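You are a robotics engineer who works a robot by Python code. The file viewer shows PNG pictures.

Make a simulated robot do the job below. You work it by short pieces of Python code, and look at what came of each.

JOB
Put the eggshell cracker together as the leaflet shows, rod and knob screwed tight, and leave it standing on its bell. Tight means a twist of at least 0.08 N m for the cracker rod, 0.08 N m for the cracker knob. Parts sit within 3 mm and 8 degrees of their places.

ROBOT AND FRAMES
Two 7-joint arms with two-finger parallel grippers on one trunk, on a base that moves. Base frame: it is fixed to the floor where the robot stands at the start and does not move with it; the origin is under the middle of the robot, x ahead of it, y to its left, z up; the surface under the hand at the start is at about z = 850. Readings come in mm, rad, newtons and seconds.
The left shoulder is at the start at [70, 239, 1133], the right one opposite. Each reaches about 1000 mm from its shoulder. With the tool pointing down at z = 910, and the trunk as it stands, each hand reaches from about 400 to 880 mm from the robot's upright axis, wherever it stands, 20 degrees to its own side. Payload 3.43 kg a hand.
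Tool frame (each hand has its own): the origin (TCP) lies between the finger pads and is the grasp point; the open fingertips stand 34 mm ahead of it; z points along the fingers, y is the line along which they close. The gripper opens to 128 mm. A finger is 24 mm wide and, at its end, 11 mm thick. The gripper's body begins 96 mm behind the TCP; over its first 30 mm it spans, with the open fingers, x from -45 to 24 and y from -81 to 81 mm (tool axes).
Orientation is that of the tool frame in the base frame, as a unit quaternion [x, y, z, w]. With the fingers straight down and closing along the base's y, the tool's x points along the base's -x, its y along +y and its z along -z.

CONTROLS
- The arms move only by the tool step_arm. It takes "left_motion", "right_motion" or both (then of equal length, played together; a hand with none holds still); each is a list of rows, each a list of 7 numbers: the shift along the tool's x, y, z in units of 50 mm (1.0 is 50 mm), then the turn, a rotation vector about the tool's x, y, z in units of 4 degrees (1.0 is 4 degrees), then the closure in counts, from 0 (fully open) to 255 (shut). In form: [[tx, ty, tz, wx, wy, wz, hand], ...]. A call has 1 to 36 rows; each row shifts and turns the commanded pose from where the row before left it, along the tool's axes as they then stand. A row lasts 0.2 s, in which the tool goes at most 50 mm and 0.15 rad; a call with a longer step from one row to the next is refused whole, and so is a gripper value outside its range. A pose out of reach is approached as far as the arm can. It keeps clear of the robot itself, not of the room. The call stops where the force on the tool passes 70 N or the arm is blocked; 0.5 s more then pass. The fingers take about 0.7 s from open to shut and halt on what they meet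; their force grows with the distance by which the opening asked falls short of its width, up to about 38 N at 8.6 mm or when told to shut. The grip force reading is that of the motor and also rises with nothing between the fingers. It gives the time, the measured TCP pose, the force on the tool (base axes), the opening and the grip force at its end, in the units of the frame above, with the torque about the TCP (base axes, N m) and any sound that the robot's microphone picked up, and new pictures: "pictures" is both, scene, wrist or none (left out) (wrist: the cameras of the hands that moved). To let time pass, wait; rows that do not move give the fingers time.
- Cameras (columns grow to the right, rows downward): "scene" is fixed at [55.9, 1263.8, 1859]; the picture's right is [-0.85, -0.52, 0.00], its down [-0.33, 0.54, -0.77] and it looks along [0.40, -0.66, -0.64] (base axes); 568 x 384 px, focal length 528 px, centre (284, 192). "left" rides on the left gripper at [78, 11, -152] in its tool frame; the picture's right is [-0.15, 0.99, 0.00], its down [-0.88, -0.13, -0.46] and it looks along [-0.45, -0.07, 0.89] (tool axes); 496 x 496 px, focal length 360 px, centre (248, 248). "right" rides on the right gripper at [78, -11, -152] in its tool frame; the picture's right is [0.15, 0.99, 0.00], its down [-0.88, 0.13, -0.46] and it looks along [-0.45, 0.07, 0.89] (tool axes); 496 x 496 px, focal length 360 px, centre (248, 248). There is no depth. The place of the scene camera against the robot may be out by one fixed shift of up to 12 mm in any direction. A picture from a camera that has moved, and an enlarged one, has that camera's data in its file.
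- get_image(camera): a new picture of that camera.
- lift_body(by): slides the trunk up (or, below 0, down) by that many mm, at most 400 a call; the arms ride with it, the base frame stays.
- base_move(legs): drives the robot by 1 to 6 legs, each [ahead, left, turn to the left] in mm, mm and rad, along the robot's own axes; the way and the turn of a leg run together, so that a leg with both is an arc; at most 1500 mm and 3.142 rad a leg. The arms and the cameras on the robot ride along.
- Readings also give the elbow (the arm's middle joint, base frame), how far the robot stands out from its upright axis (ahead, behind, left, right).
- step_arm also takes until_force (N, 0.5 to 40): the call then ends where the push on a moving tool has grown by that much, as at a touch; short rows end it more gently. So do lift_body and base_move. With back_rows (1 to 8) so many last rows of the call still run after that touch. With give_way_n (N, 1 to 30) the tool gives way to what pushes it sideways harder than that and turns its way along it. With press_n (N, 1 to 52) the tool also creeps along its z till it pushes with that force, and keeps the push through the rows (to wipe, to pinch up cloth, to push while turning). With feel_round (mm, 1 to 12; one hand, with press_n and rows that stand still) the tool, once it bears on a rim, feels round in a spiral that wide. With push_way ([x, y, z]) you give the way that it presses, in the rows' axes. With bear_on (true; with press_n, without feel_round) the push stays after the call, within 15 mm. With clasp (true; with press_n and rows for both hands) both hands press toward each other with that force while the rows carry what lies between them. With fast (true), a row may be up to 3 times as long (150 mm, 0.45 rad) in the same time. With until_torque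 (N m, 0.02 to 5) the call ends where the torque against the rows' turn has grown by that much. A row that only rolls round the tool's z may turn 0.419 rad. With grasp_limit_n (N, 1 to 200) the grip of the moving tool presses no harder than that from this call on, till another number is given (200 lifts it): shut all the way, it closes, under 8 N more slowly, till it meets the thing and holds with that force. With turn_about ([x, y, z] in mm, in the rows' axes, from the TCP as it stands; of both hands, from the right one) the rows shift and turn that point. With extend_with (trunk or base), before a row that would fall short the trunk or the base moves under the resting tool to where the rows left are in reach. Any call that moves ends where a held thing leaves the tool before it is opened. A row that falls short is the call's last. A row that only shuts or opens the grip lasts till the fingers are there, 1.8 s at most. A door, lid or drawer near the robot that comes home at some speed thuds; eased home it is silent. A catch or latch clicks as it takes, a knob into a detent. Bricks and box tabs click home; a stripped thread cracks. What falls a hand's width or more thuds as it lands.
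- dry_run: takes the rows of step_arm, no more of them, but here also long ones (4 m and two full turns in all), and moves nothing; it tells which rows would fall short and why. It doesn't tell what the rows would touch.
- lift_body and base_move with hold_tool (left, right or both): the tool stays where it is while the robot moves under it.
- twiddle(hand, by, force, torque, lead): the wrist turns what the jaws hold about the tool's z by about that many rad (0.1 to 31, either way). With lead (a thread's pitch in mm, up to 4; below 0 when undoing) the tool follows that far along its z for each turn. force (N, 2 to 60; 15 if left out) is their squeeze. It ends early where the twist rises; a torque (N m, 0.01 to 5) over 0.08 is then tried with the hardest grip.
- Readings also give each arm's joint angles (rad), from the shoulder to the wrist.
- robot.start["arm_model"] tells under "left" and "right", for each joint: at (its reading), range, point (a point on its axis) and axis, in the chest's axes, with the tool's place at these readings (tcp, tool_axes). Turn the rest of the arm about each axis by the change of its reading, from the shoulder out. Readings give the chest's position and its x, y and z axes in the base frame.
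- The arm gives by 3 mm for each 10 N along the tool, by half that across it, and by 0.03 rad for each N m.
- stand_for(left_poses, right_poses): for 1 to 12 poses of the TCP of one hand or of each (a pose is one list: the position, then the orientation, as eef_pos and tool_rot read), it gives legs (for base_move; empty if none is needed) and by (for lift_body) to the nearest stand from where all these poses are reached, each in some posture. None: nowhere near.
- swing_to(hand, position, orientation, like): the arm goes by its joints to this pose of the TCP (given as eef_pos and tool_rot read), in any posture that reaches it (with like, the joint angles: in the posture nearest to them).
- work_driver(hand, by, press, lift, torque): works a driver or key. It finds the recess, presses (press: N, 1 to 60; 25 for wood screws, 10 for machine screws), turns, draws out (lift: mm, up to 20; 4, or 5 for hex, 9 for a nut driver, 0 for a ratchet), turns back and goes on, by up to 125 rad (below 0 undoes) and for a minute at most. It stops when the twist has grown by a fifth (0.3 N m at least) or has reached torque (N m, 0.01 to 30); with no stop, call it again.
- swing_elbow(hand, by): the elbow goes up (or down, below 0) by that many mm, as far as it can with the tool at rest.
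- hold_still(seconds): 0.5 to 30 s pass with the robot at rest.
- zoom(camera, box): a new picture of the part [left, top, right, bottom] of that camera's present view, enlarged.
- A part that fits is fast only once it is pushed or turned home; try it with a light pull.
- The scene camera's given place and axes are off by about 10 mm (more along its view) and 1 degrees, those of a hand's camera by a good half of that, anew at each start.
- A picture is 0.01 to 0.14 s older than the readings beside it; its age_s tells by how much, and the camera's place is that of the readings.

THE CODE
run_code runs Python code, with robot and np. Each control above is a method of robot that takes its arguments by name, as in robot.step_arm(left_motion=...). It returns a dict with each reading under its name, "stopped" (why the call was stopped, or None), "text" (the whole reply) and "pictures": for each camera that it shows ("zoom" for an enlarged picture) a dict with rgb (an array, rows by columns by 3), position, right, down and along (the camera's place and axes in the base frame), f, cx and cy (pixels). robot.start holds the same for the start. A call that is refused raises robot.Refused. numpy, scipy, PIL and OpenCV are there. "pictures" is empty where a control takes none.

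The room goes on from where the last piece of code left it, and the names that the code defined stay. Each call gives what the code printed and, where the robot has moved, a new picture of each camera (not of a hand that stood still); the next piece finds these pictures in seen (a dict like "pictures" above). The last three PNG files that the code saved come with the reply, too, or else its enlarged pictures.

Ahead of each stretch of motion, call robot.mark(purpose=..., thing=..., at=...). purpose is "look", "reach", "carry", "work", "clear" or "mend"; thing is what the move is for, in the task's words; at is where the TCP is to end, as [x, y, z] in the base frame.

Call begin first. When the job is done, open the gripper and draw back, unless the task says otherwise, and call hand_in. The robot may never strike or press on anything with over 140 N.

Request:
begin()

```text
The code runs in /workdir/runs/start0.
clock: 0.0
left_eef_pos: [516.6, 252.3, 1148.6]
left_tool_rot: [-0.001, 1.0, -0.001, -0.001]
left_wrist_force: [0.9, -0.8, -0.3]
left_ft_torque: [-0.01, 0.0, -0.02]
left_gripper_width: 127.6
left_grasp_force: 0.1
left_joint angles: [1.913, 0.803, -1.312, 1.878, 1.976, -1.96, 1.19]
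left_elbow: [368.6, 526.7, 1249.4]
right_eef_pos: [505.8, -127.1, 1123.8]
right_tool_rot: [0.001, 1.0, 0.0, -0.001]
right_wrist_force: [0.0, 0.8, 0.3]
right_ft_torque: [-0.04, -0.01, 0.0]
right_gripper_width: 128.2
right_grasp_force: 0.2
right_joint angles: [1.866, 0.557, -1.309, 1.909, -1.183, 1.868, -1.696]
right_elbow: [430.8, -437.7, 1250.4]
trunk travel left (down, up): [-613.0, 327.0]
robot x, y, heading: [0.0, 2.2, -0.0]
stands out: [568.0, 299.0, 605.0, 513.0]
chest position: [4.3, -0.3, 1131.9]
chest axes: [[1.0, 0.0, -0.0041], [0.0, 1.0, -0.0005], [0.0041, 0.0005, 1.0]]
at 0 s; pictures: scene, right, left
```

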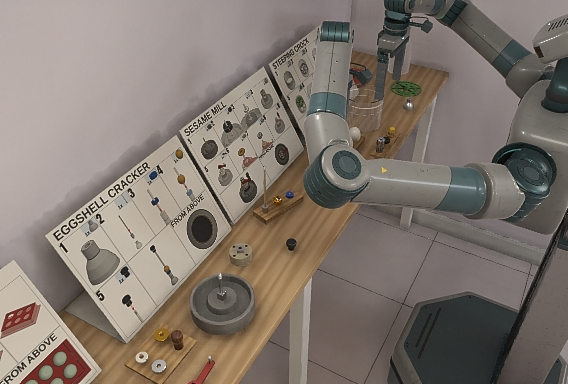

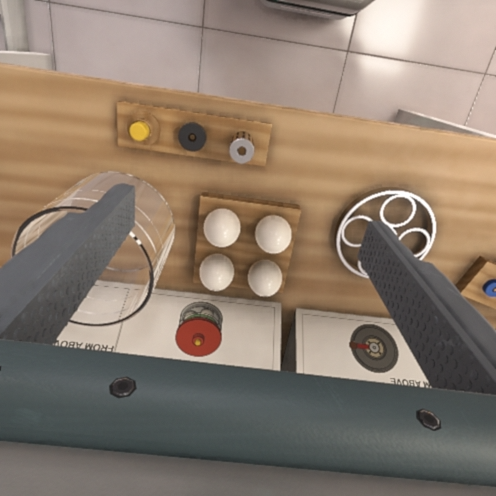

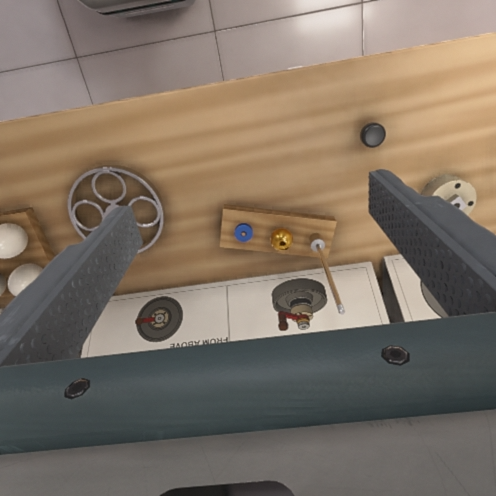

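```python
from PIL import Image
def sv(p,name):
    Image.fromarray(np.asarray(p['rgb']).astype('uint8')).save(name)
z=robot.zoom(camera='scene',box=[40,130,240,345]); sv(z['pictures']['zoom'],'a.png')
print({k:(v if k!='rgb' else v.shape) for k,v in z['pictures']['zoom'].items()})
z=robot.zoom(camera='scene',box=[180,160,340,340]); sv(z['pictures']['zoom'],'b.png')
z=robot.zoom(camera='left',box=[200,100,496,350]); sv(z['pictures']['zoom'],'c.png')
print(robot.start.keys())
print(robot.start['arm_model'])
```

```text
{'position': array([  55.9, 1263.8, 1859. ]), 'right': array([-0.8527, -0.5224,  0.    ]), 'down': array([-0.3324,  0.5427, -0.7714]), 'along': array([ 0.4029, -0.6578, -0.6364]), 'f': 942.2, 'cx': 507.2, 'cy': 110.7, 'age_s': 0.027, 'rgb': (384, 568, 3)}
dict_keys(['stopped', 'text', 'clock', 'left_eef_pos', 'left_tool_rot', 'left_wrist_force', 'left_ft_torque', 'left_gripper_width', 'left_grasp_force', 'left_joint angles', 'left_elbow', 'right_eef_pos', 'right_tool_rot', 'right_wrist_force', 'right_ft_torque', 'right_gripper_width', 'right_grasp_force', 'right_joint angles', 'right_elbow', 'trunk travel left (down, up)', 'robot x, y, heading', 'stands out', 'chest position', 'chest axes', 'pictures', 'arm_model'])
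{'left': {'at': [1.91323, 0.8025, -1.31214, 1.87867, 1.97536, -1.96035, 1.18962], 'range': [[-1.15192, 2.96706], [-0.40143, 2.56563], [-2.56563, 2.56563], [0.03491, 2.51327], [-2.86234, 2.86234], [-2.00713, 2.00713], [-3.00197, 3.00197]], 'point': [[65.4, 162.8, 0.7], [65.4, 238.9, 0.7], [149.4, 331.3, 31.1], [363.9, 525.0, 117.6], [426.7, 448.2, 170.8], [505.1, 251.8, 258.3], [505.4, 251.8, 203.3]], 'axis': [[0.0, -1.0, -0.0005], [-0.3397, -0.0004, 0.9405], [-0.6536, -0.719, -0.2364], [0.5013, -0.1773, -0.8469], [-0.3423, 0.8583, -0.3823], [-0.9279, -0.3729, -0.0064], [-0.007, 0.0002, 1.0]], 'slides': [False, False, False, False, False, False, False], 'tcp': [506.7, 251.7, 22.3], 'tool_axes': [[-1.0, -0.001, -0.007], [-0.001, 1.0, -0.0002], [0.007, -0.0002, -1.0]]}, 'right': {'at': [1.86506, 0.55693, -1.3083, 1.90939, -1.18351, 1.86698, -1.69698], 'range': [[-1.15192, 2.96706], [-0.40143, 2.56563], [-2.56563, 2.56563], [0.03491, 2.51327], [-2.86234, 2.86234], [-2.00713, 2.00713], [-3.00197, 3.00197]], 'point': [[65.4, -163.8, 0.6], [65.4, -240.0, 0.5], [169.7, -307.9, 32.6], [426.4, -439.7, 120.3], [468.7, -344.9, 163.9], [495.8, -127.8, 231.0], [496.2, -127.7, 176.0]], 'axis': [[0.0, -1.0, -0.0005], [0.294, 0.0005, -0.9558], [0.8114, -0.5286, 0.2493], [-0.415, -0.2207, 0.8826], [0.1187, 0.9487, 0.2931], [-0.992, 0.1262, -0.0069], [0.007, 0.0004, -1.0]], 'slides': [False, False, False, False, False, False, False], 'tcp': [497.5, -127.7, -5.0], 'tool_axes': [[-1.0, 0.0003, -0.007], [0.0003, 1.0, 0.0004], [0.007, 0.0004, -1.0]]}}
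at 0 s; pictures: a.png, b.png, c.png
```

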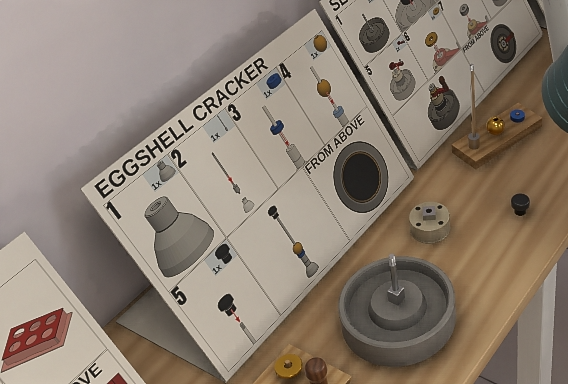

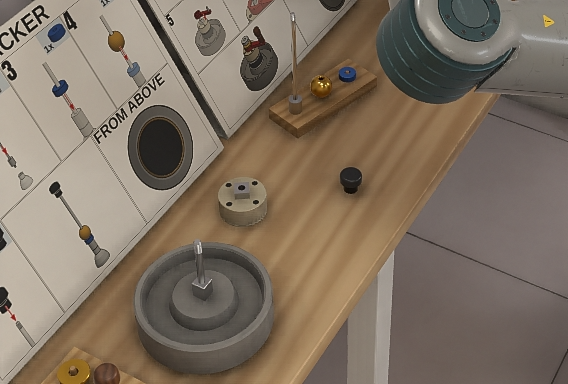

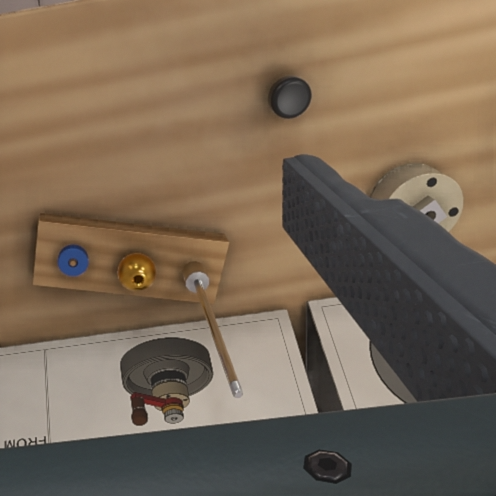

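```python
def zm(cam,box,name=None,scale=1):
    p=robot.zoom(camera=cam,box=box)['pictures']['zoom']
    if name:
        im=Image.fromarray(np.asarray(p['rgb']).astype('uint8'))
        if scale!=1: im=im.resize((int(im.width*scale),int(im.height*scale)),Image.LANCZOS)
        im.save(name)
    return p
zm('scene',[55,185,165,300],'a.png',2)
zm('scene',[125,145,225,245],'b.png',2)
zm('scene',[90,225,200,340],'c.png',2);
```

```text
at 0 s; pictures: a.png, b.png, c.png
```

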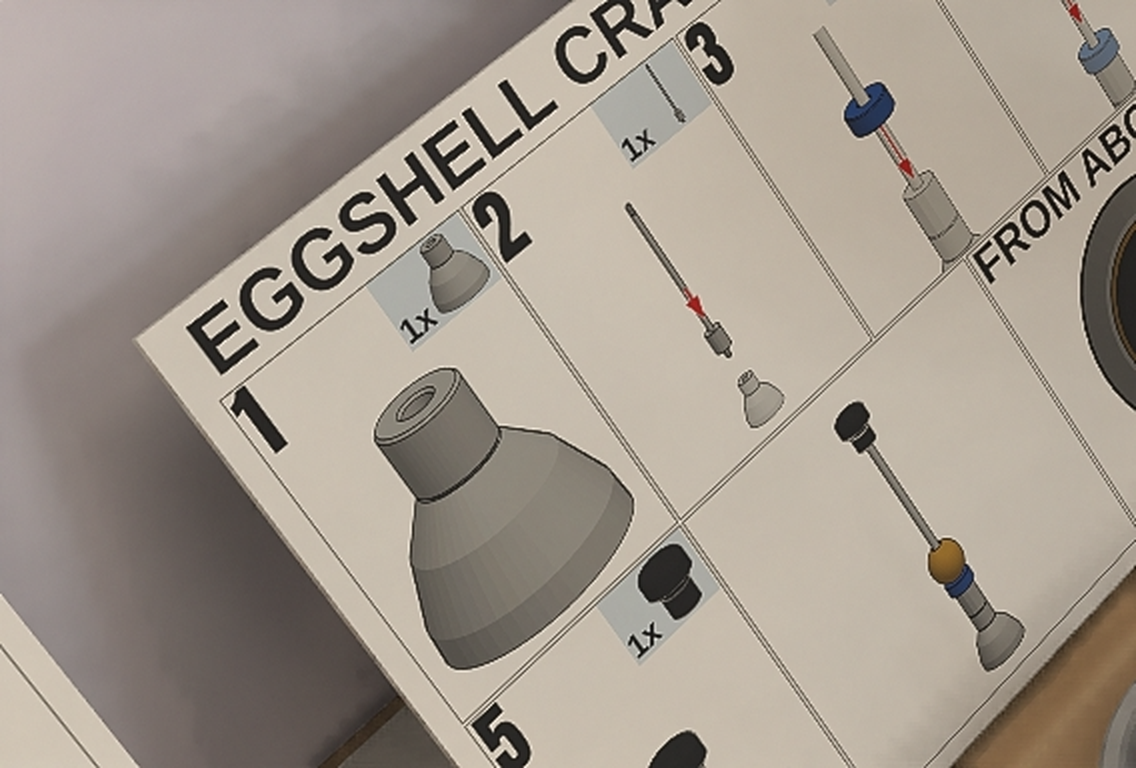

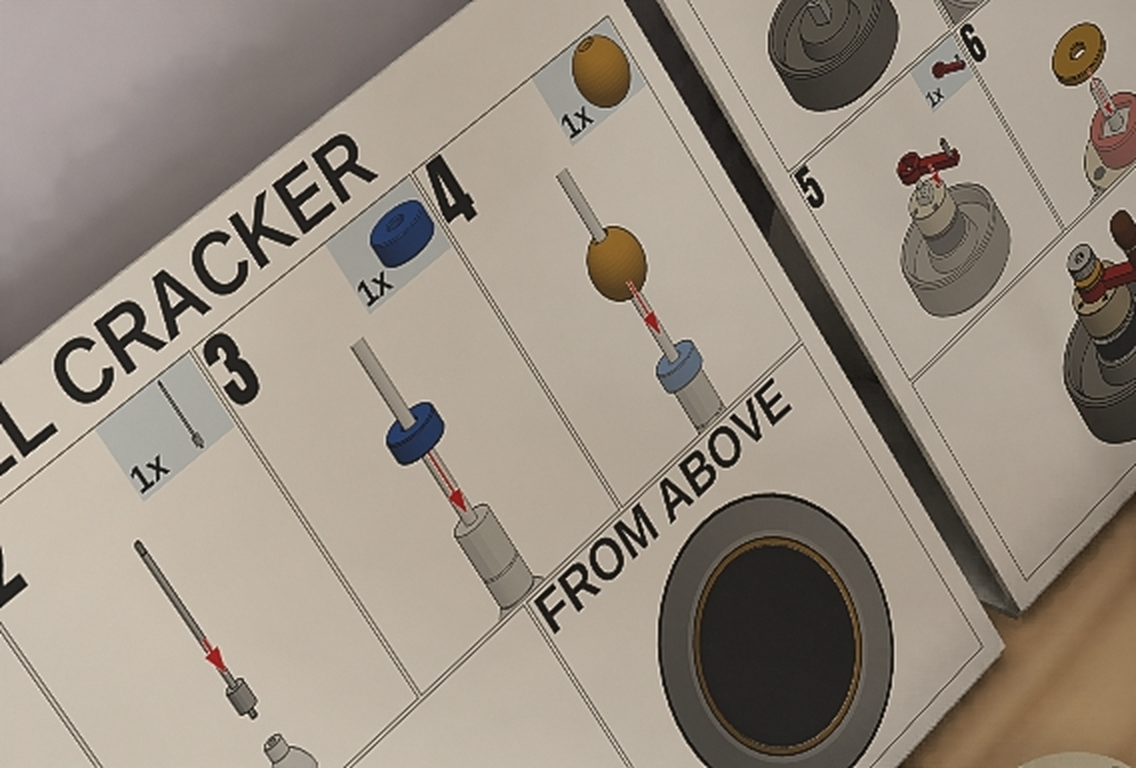

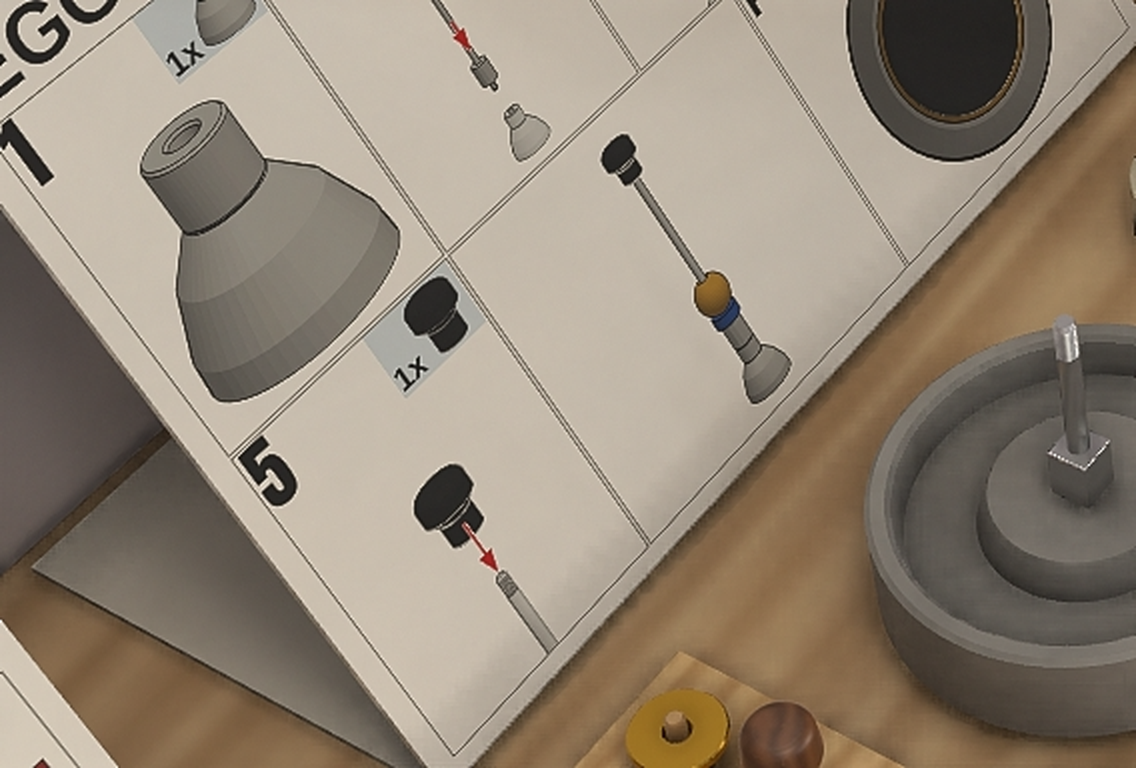

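```python
zm('scene',[320,40,460,170],'a.png',2)
zm('scene',[90,290,240,384],'b.png',2)
zm('scene',[235,135,325,230],'c.png',2);
```

```text
at 0 s; pictures: a.png, b.png, c.png
```

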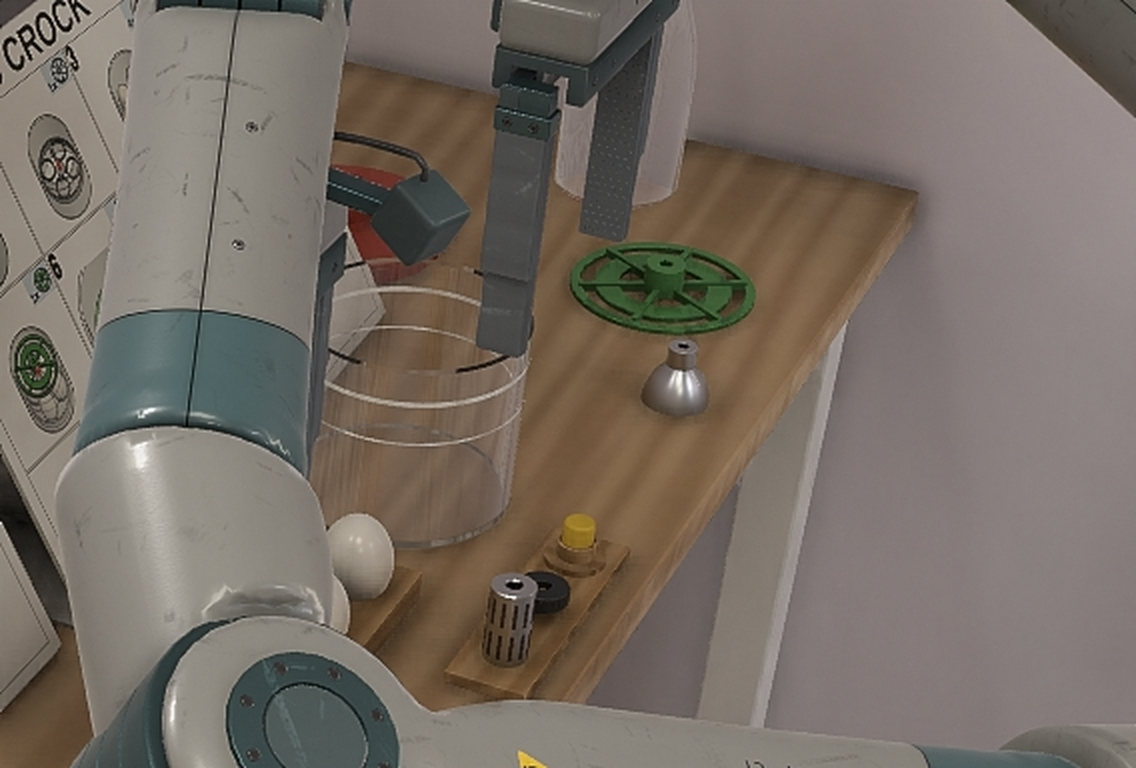

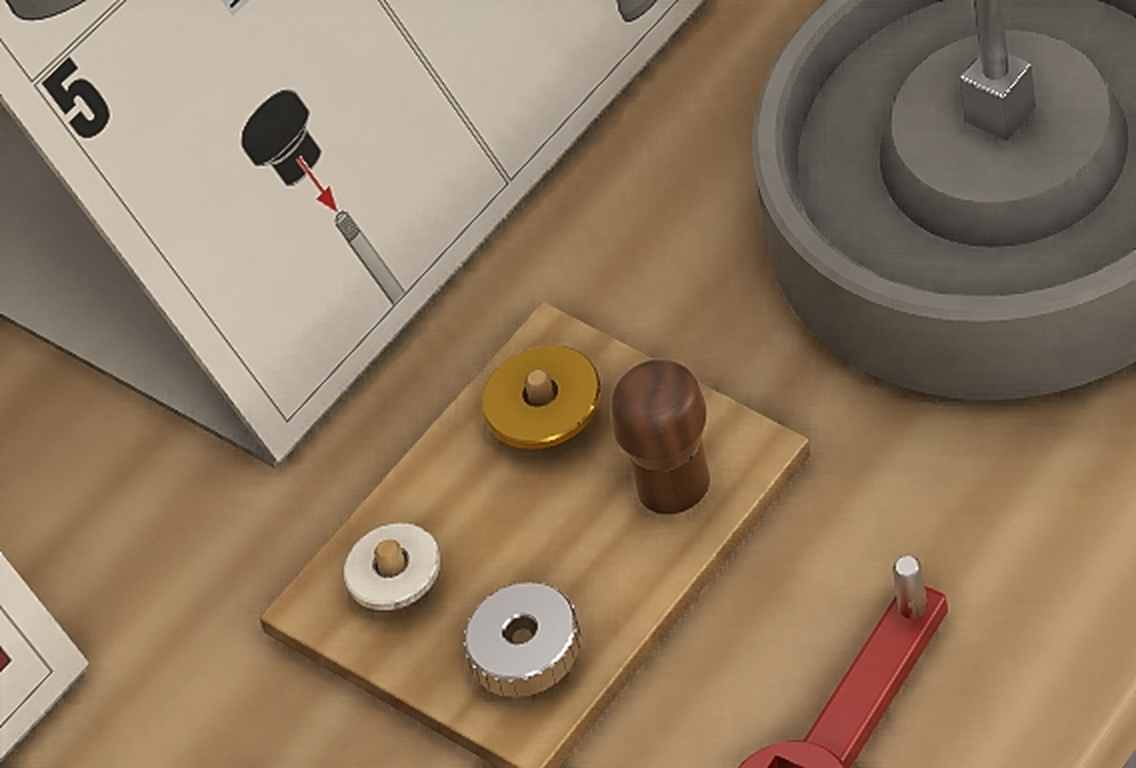

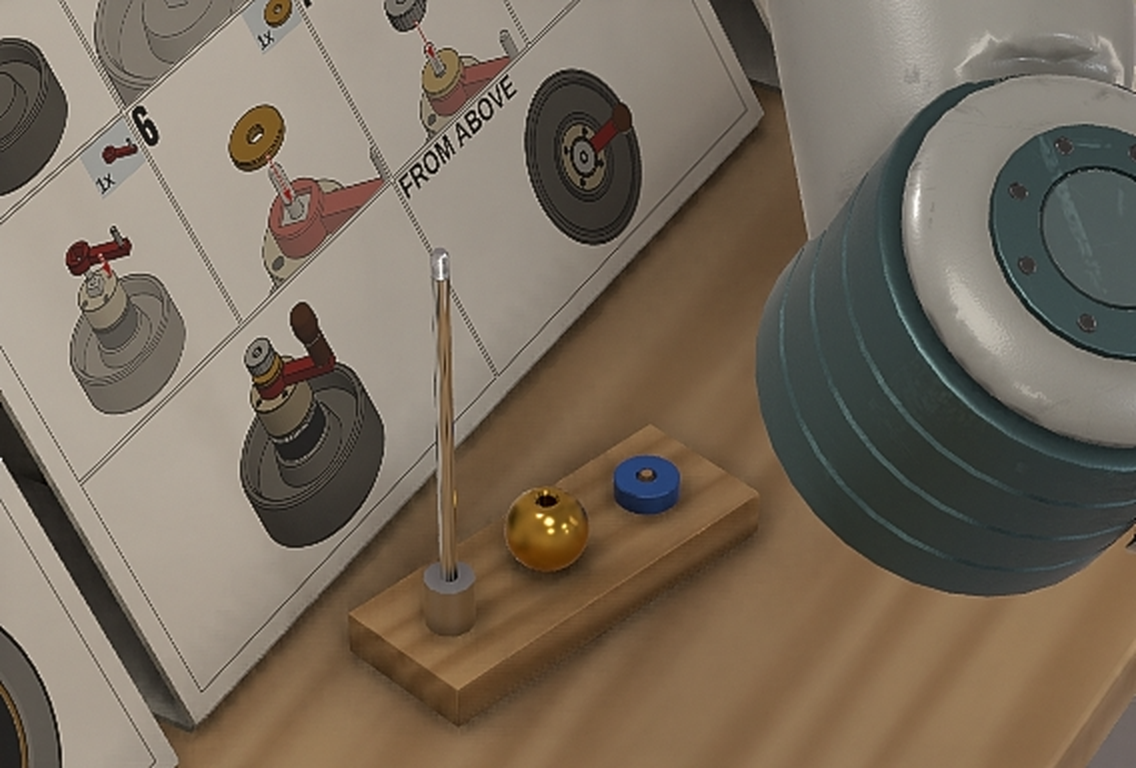

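```python
from scipy.spatial.transform import Rotation as Rot
def ray(p,u,v):
    d=np.array(p['along'])+np.array(p['right'])*(u-p['cx'])/p['f']+np.array(p['down'])*(v-p['cy'])/p['f']
    return np.array(p['position'],float), d/np.linalg.norm(d)
def onz(p,u,v,z):
    o,d=ray(p,u,v); return o+d*(z-o[2])/d[2]
def proj(p,X):
    d=np.array(X,float)-p['position']; w=d@p['along']
    return np.array([p['cx']+p['f']*(d@p['right'])/w,p['cy']+p['f']*(d@p['down'])/w])
def tri(obs):
    A=np.zeros((3,3));b=np.zeros(3);R=[]
    for p,u,v in obs:
        o,d=ray(p,u,v);M=np.eye(3)-np.outer(d,d);A+=M;b+=M@o;R.append((o,M))
    X=np.linalg.solve(A,b)
    return X,[round(float(np.linalg.norm(M@(X-o))),1) for o,M in R]
np.set_printoptions(precision=3,suppress=True)
S0=robot.start['pictures']
s_board=zm('scene',[235,135,325,230])
s_bell=zm('scene',[388,88,428,118],'a.png',2)
l_board=zm('left',[215,190,355,330],'b.png',2)
l_knob=zm('left',[340,100,410,170],'c.png',2)
for p in (s_board,s_bell,l_board,l_knob): print({k:v for k,v in p.items() if k!='rgb'})
print(onz(S0['scene'],408,106,850), onz(S0['scene'],292,248,850))
```

```text
{'position': array([  55.9, 1263.8, 1859. ]), 'right': array([-0.853, -0.522,  0.   ]), 'down': array([-0.332,  0.543, -0.771]), 'along': array([ 0.403, -0.658, -0.636]), 'f': 2132.3, 'cx': 300.2, 'cy': 230.4, 'age_s': 0.027}
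{'position': array([  55.9, 1263.8, 1859. ]), 'right': array([-0.853, -0.522,  0.   ]), 'down': array([-0.332,  0.543, -0.771]), 'along': array([ 0.403, -0.658, -0.636]), 'f': 6752.2, 'cx': -1303.2, 'cy': 1331.2, 'age_s': 0.027}
{'position': array([ 438.4,  263.5, 1302. ]), 'right': array([ 0.144,  0.99 , -0.002]), 'down': array([ 0.881, -0.128,  0.455]), 'along': array([ 0.45 , -0.068, -0.891]), 'f': 1273.6, 'cx': 116.9, 'cy': 205.5, 'age_s': 0.025}
{'position': array([ 438.4,  263.5, 1302. ]), 'right': array([ 0.144,  0.99 , -0.002]), 'down': array([ 0.881, -0.128,  0.455]), 'along': array([ 0.45 , -0.068, -0.891]), 'f': 2547.2, 'cx': -651.9, 'cy': 1048.7, 'age_s': 0.025}
[ 563.026 -453.471  850.   ] [554.126 409.577 850.   ]
at 0 s; pictures: a.png, b.png, c.png
```

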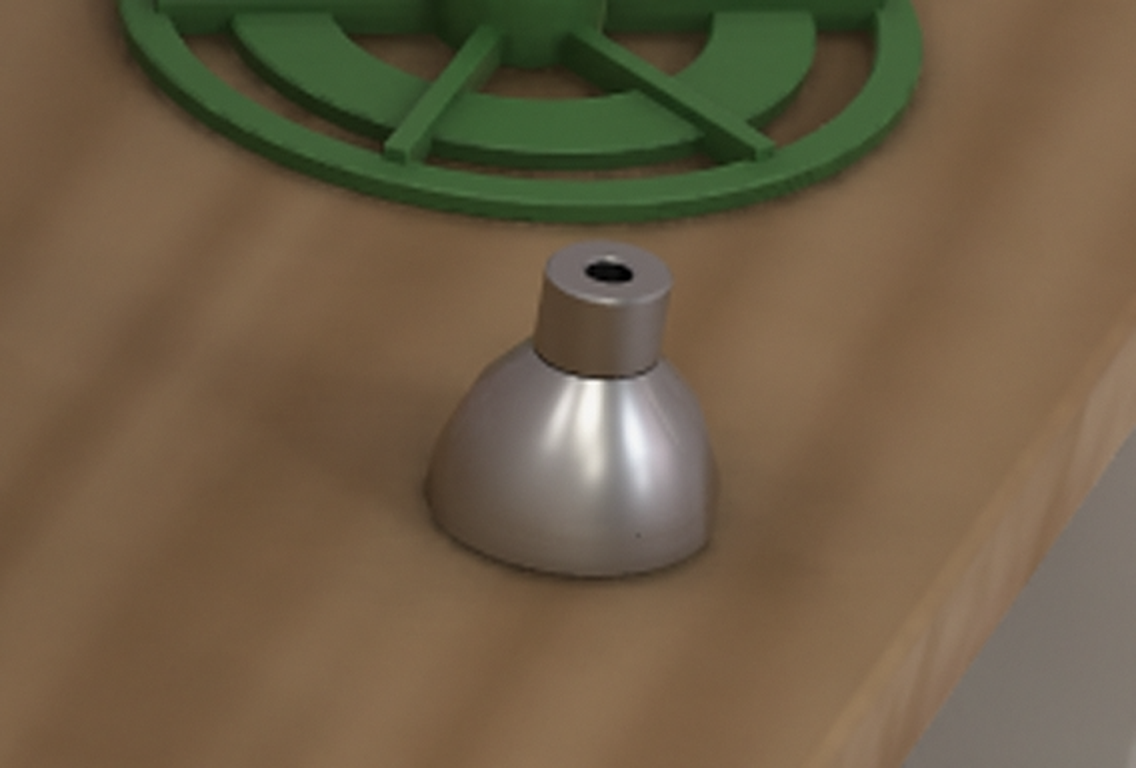

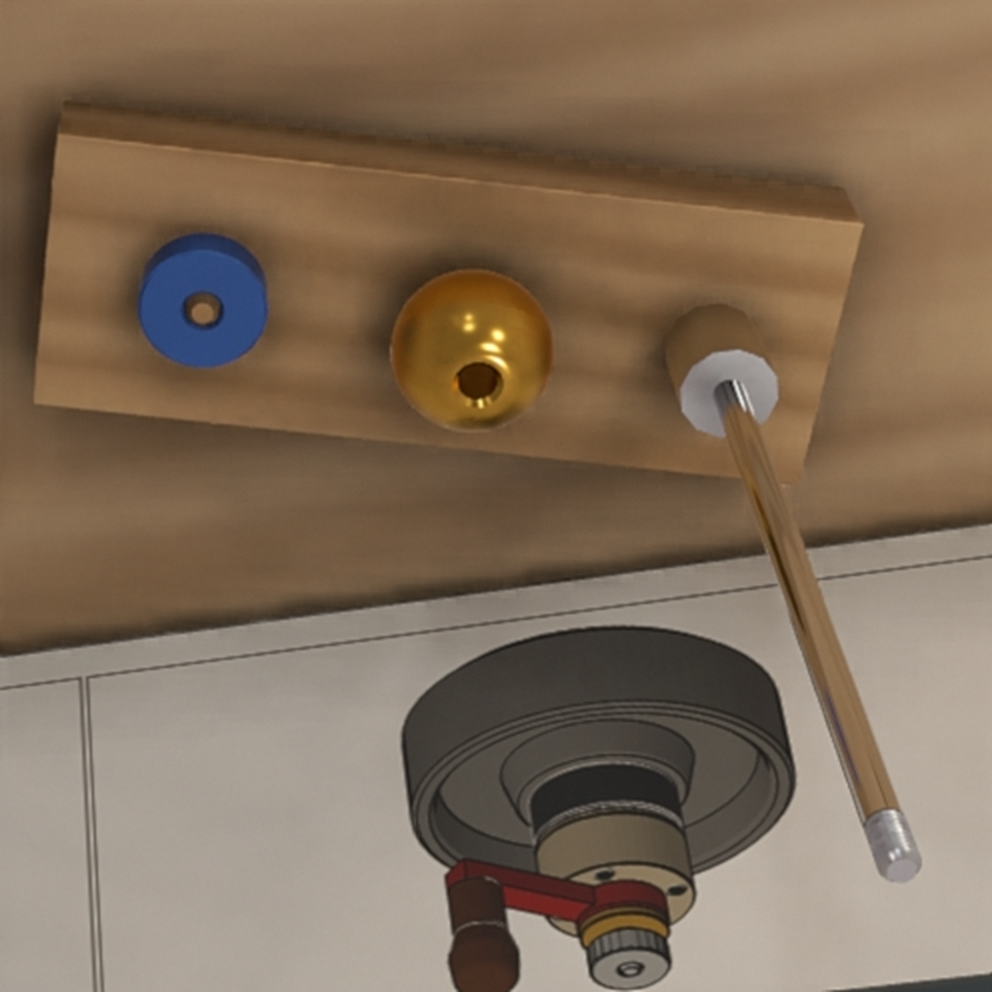

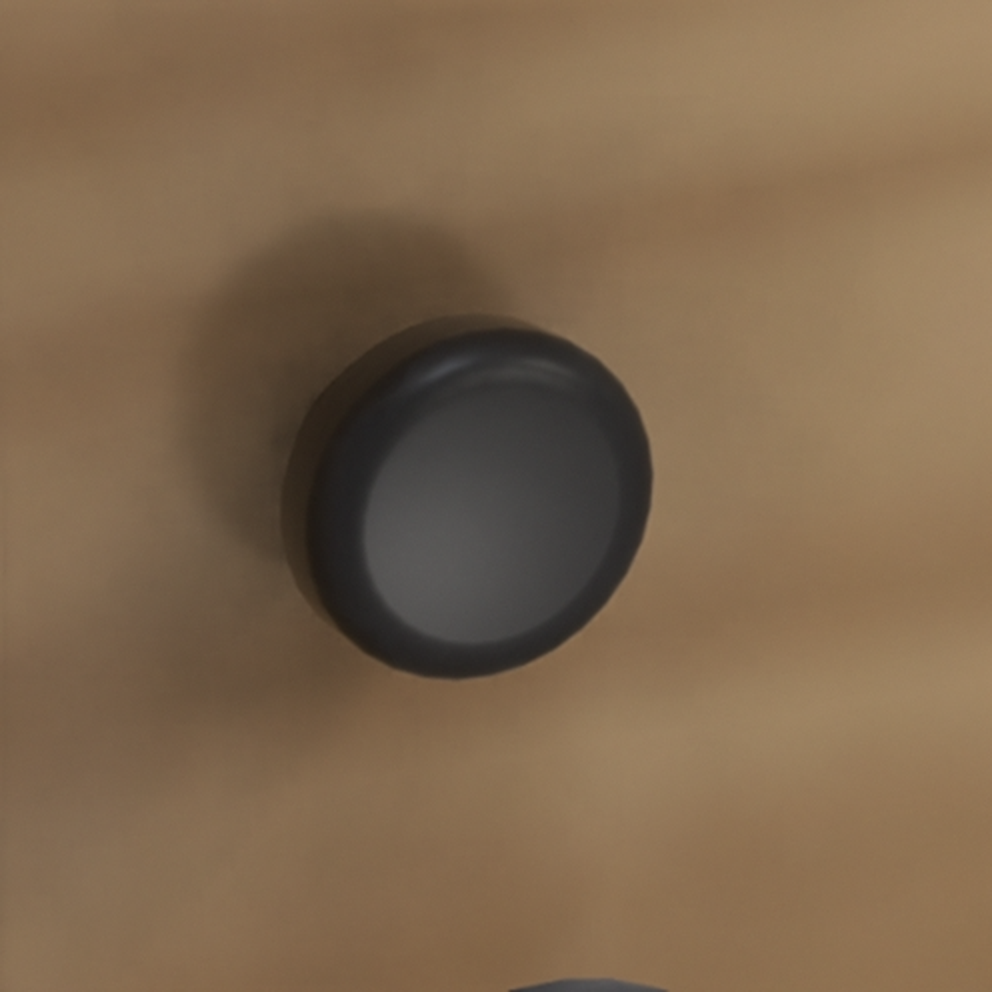

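```python
pts={'rodtip':((440,253),(901,864)),'collar_top':((449,577),(729,393)),'balltop':((546,498),(478,383)),'ballc':((546,529),(472,350)),'ringtop':((646,474),(202,310)),
'bc1':((457,686),(862,224)),'bc2':((759,493),(59,134)),'bc3':((649,424),(35,403)),'bc4':((349,614),(800,484)),'bc1low':((459,724),(843,188))}
for k,(a,b) in pts.items():
    print(k,tri([(s_board,a[0]/2,a[1]/2),(l_board,b[0]/2,b[1]/2)]))
s_knob=zm('scene',[277,229,307,259],'a.png',2)
print({k:v for k,v in s_knob.items() if k!='rgb'})
s_leaf=zm('scene',[140,238,190,292],'b.png',2)
s_leaf2=zm('scene',[110,205,155,255],'c.png',2)
b=onz(s_bell,570/2,500/2,850);print(b, np.linalg.norm(b-s_bell['position']), (b-s_bell['position'])@s_bell['along'])
for h in (30,35,40,45,50): print(h,proj(s_bell,b+[0,0,h])*2)
```

```text
rodtip (array([ 684.994,  325.93 , 1007.63 ]), [9.9, 9.9])
collar_top (array([681.013, 326.546, 867.725]), [12.2, 12.2])
balltop (array([669.42 , 278.894, 874.639]), [13.1, 13.1])
ballc (array([669.312, 279.03 , 860.445]), [13.1, 13.1])
ringtop (array([656.366, 228.473, 855.982]), [14.1, 14.1])
bc1 (array([657.349, 356.885, 851.143]), [12.8, 12.8])
bc2 (array([619.169, 207.486, 849.551]), [14.7, 14.7])
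bc3 (array([677.918, 190.375, 843.667]), [14.3, 14.3])
bc4 (array([714.535, 342.44 , 846.786]), [11.6, 11.6])
bc1low (array([656.834, 356.965, 833.709]), [12.7, 12.7])
{'position': array([  55.9, 1263.8, 1859. ]), 'right': array([-0.853, -0.522,  0.   ]), 'down': array([-0.332,  0.543, -0.771]), 'along': array([ 0.403, -0.658, -0.636]), 'f': 6752.2, 'cx': 181.6, 'cy': -473.6, 'age_s': 0.027}
[ 558.67  -443.002  850.   ] 2045.4907751691226 1967.4281724910268
30 [602.222 318.24 ]
35 [607.471 287.628]
40 [612.737 256.915]
45 [618.021 226.102]
50 [623.321 195.187]
at 0 s; pictures: a.png, b.png, c.png
```

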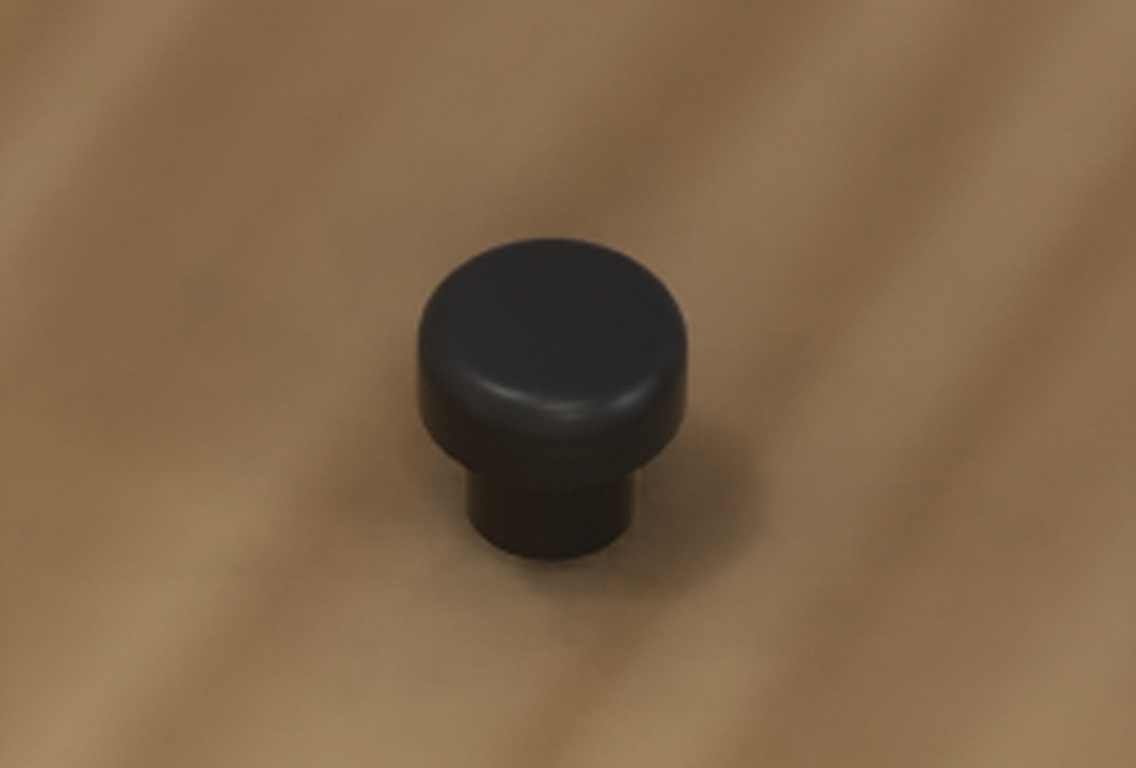

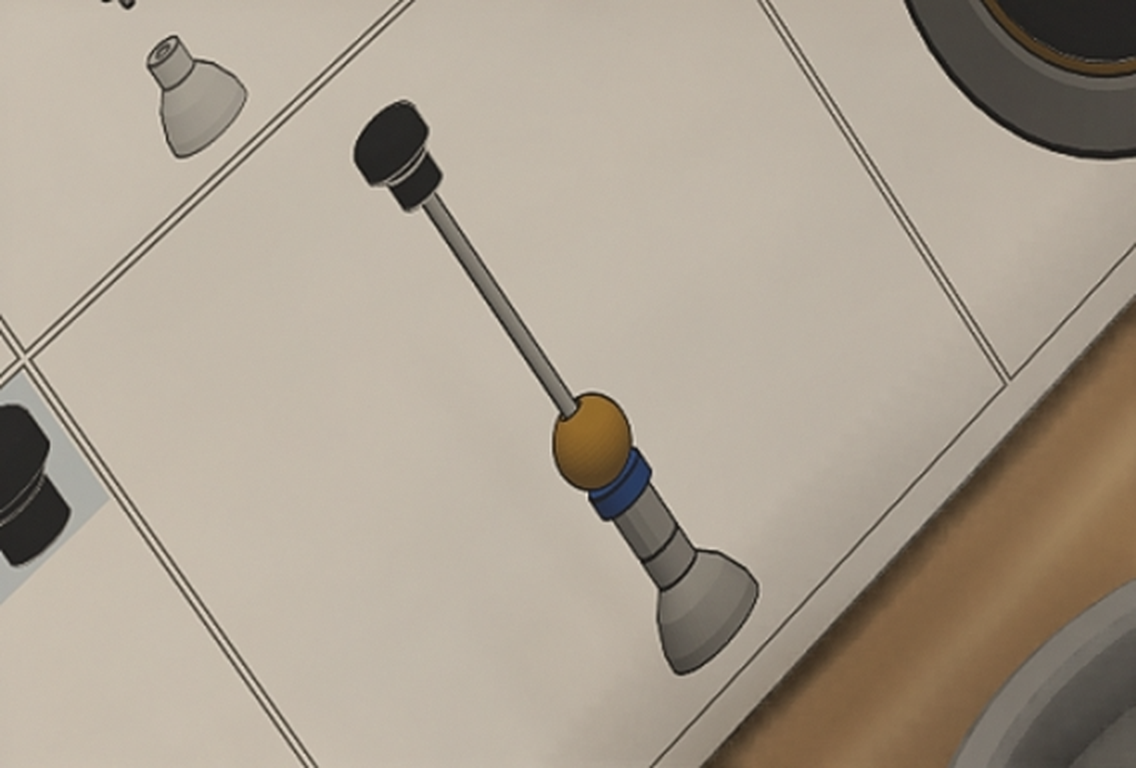

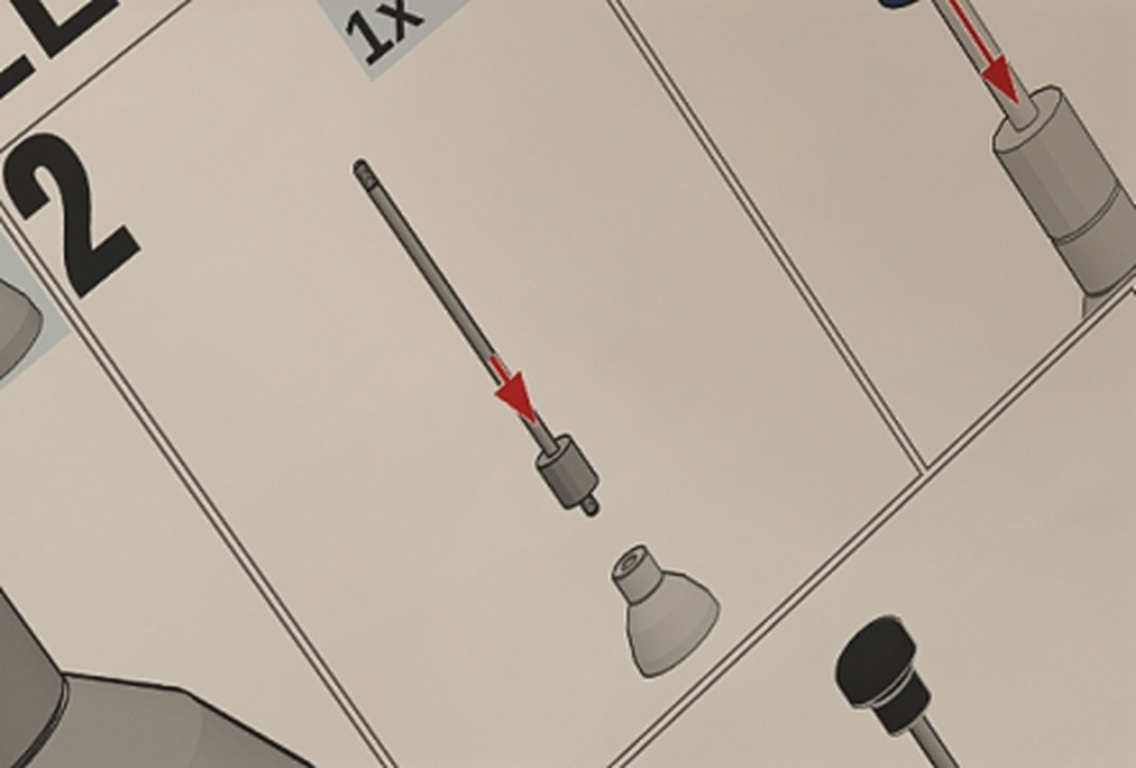

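```python
lf1=zm('left',[80,190,160,270],'a.png',2)
lf2=zm('left',[350,155,430,235],'b.png',2)
lfull=zm('left',[0,0,496,496],'c.png',2)
def pose(r,h):
    return np.array(r[h+'_eef_pos'],float), Rot.from_quat(r[h+'_tool_rot']).as_matrix()
P,R=pose(robot.start,'left')
print(robot.start['left_eef_pos'],robot.start['left_tool_rot'])
for p,s in ((lf1,-1),(lf2,1)):
    for x in (-12,12):
        print(s,x,proj(p,P+R@[x,s*64,34])*2)
print(R.T@(lfull['position']-P), R.T@lfull['right'],R.T@lfull['down'],R.T@lfull['along'])
```

```text
[516.6, 252.3, 1148.6] [-0.001, 1.0, -0.001, -0.001]
-1 -12 [802.995 803.39 ]
-1 12 [656.636 340.875]
1 -12 [169.083 876.75 ]
1 12 [168.458 373.59 ]
[  78.484   11.05  -153.266] [-0.146  0.989 -0.   ] [-0.88  -0.13  -0.456] [-0.451 -0.067  0.89 ]
at 0 s; pictures: a.png, b.png, c.png
```

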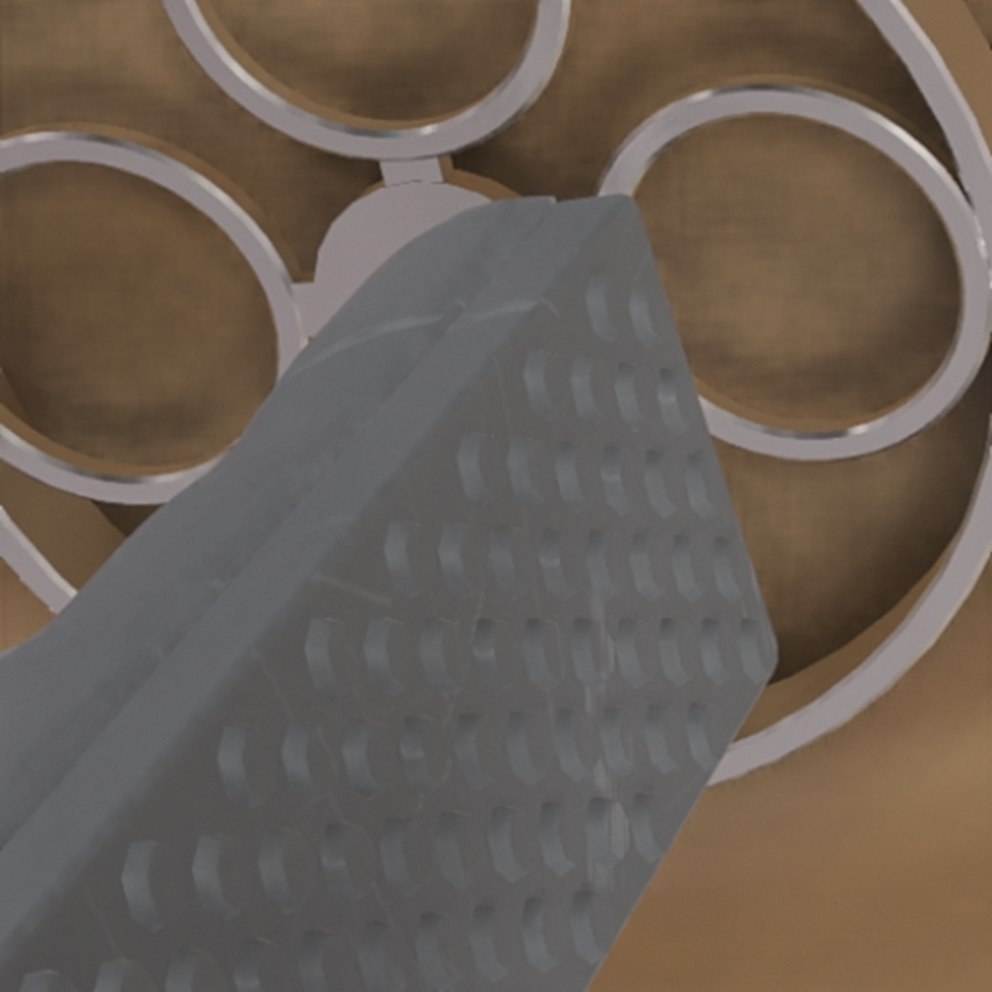

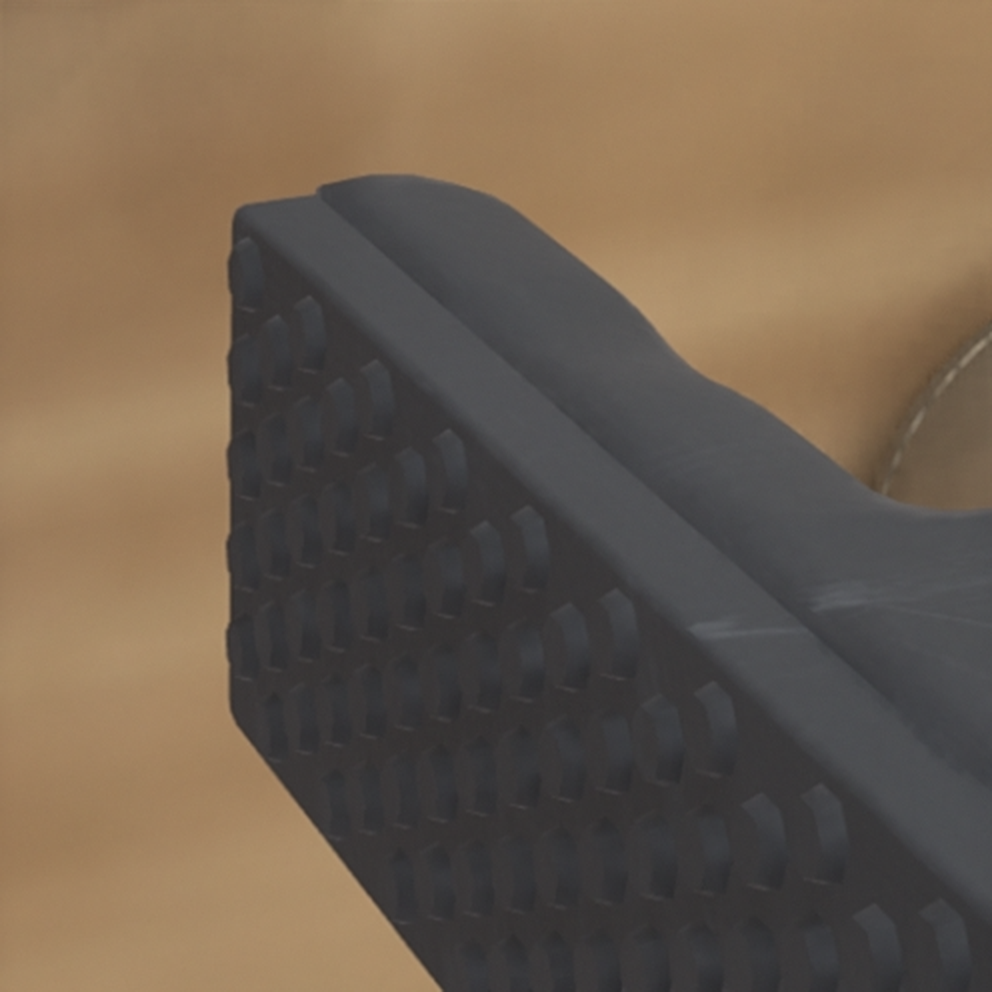

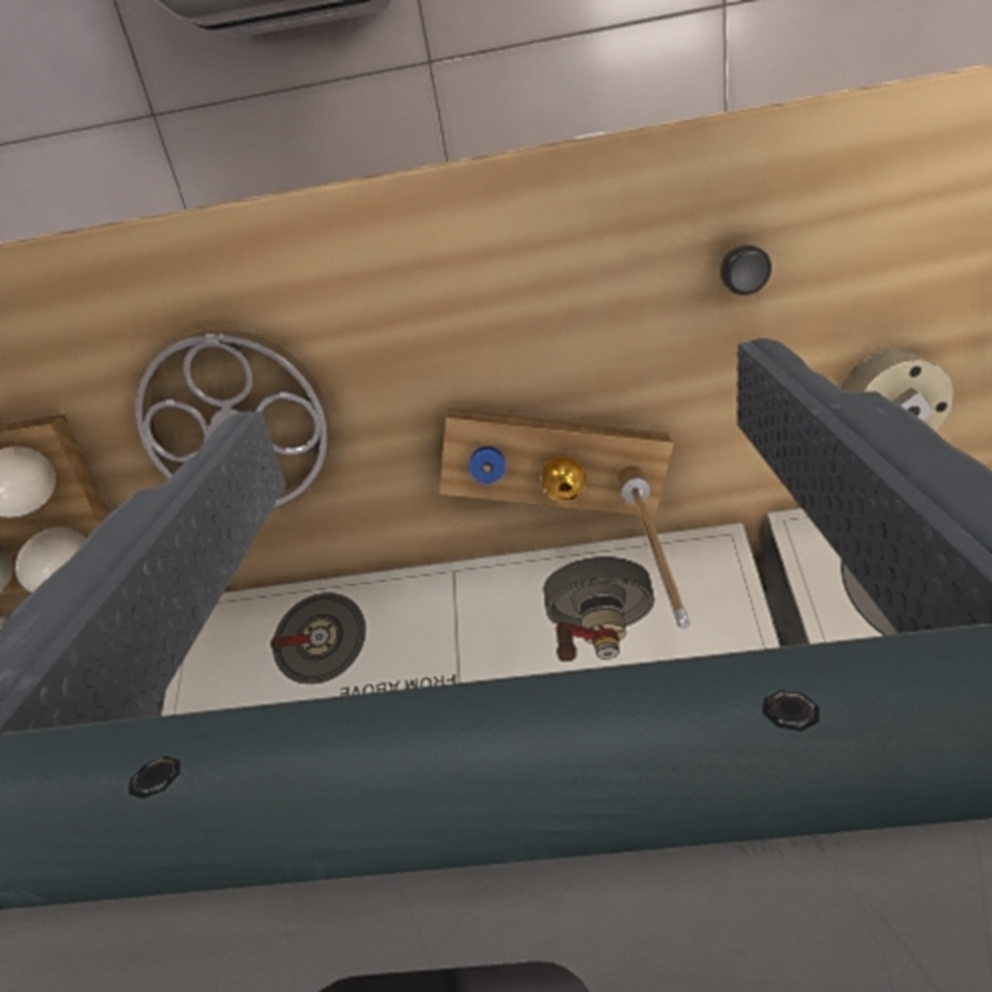

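```python
rf1=zm('right',[80,170,160,250],'a.png',2)
rf2=zm('right',[340,205,420,285],'b.png',2)
rfull=zm('right',[0,0,496,496],'c.png',2)
P,R=pose(robot.start,'right')
for p,s in ((rf1,-1),(rf2,1)):
    for x in (-12,12):
        print(s,x,proj(p,P+R@[x,s*64,34])*2)
print(R.T@(rfull['position']-P), R.T@rfull['right'],R.T@rfull['down'],R.T@rfull['along'])
```

```text
-1 -12 [606.693 645.199]
-1 12 [606.417 129.835]
1 -12 [144.385 586.892]
1 12 [295.185 114.787]
[  75.581  -10.151 -150.749] [ 0.149  0.989 -0.   ] [-0.88   0.133 -0.457] [-0.452  0.068  0.89 ]
at 0 s; pictures: a.png, b.png, c.png
```

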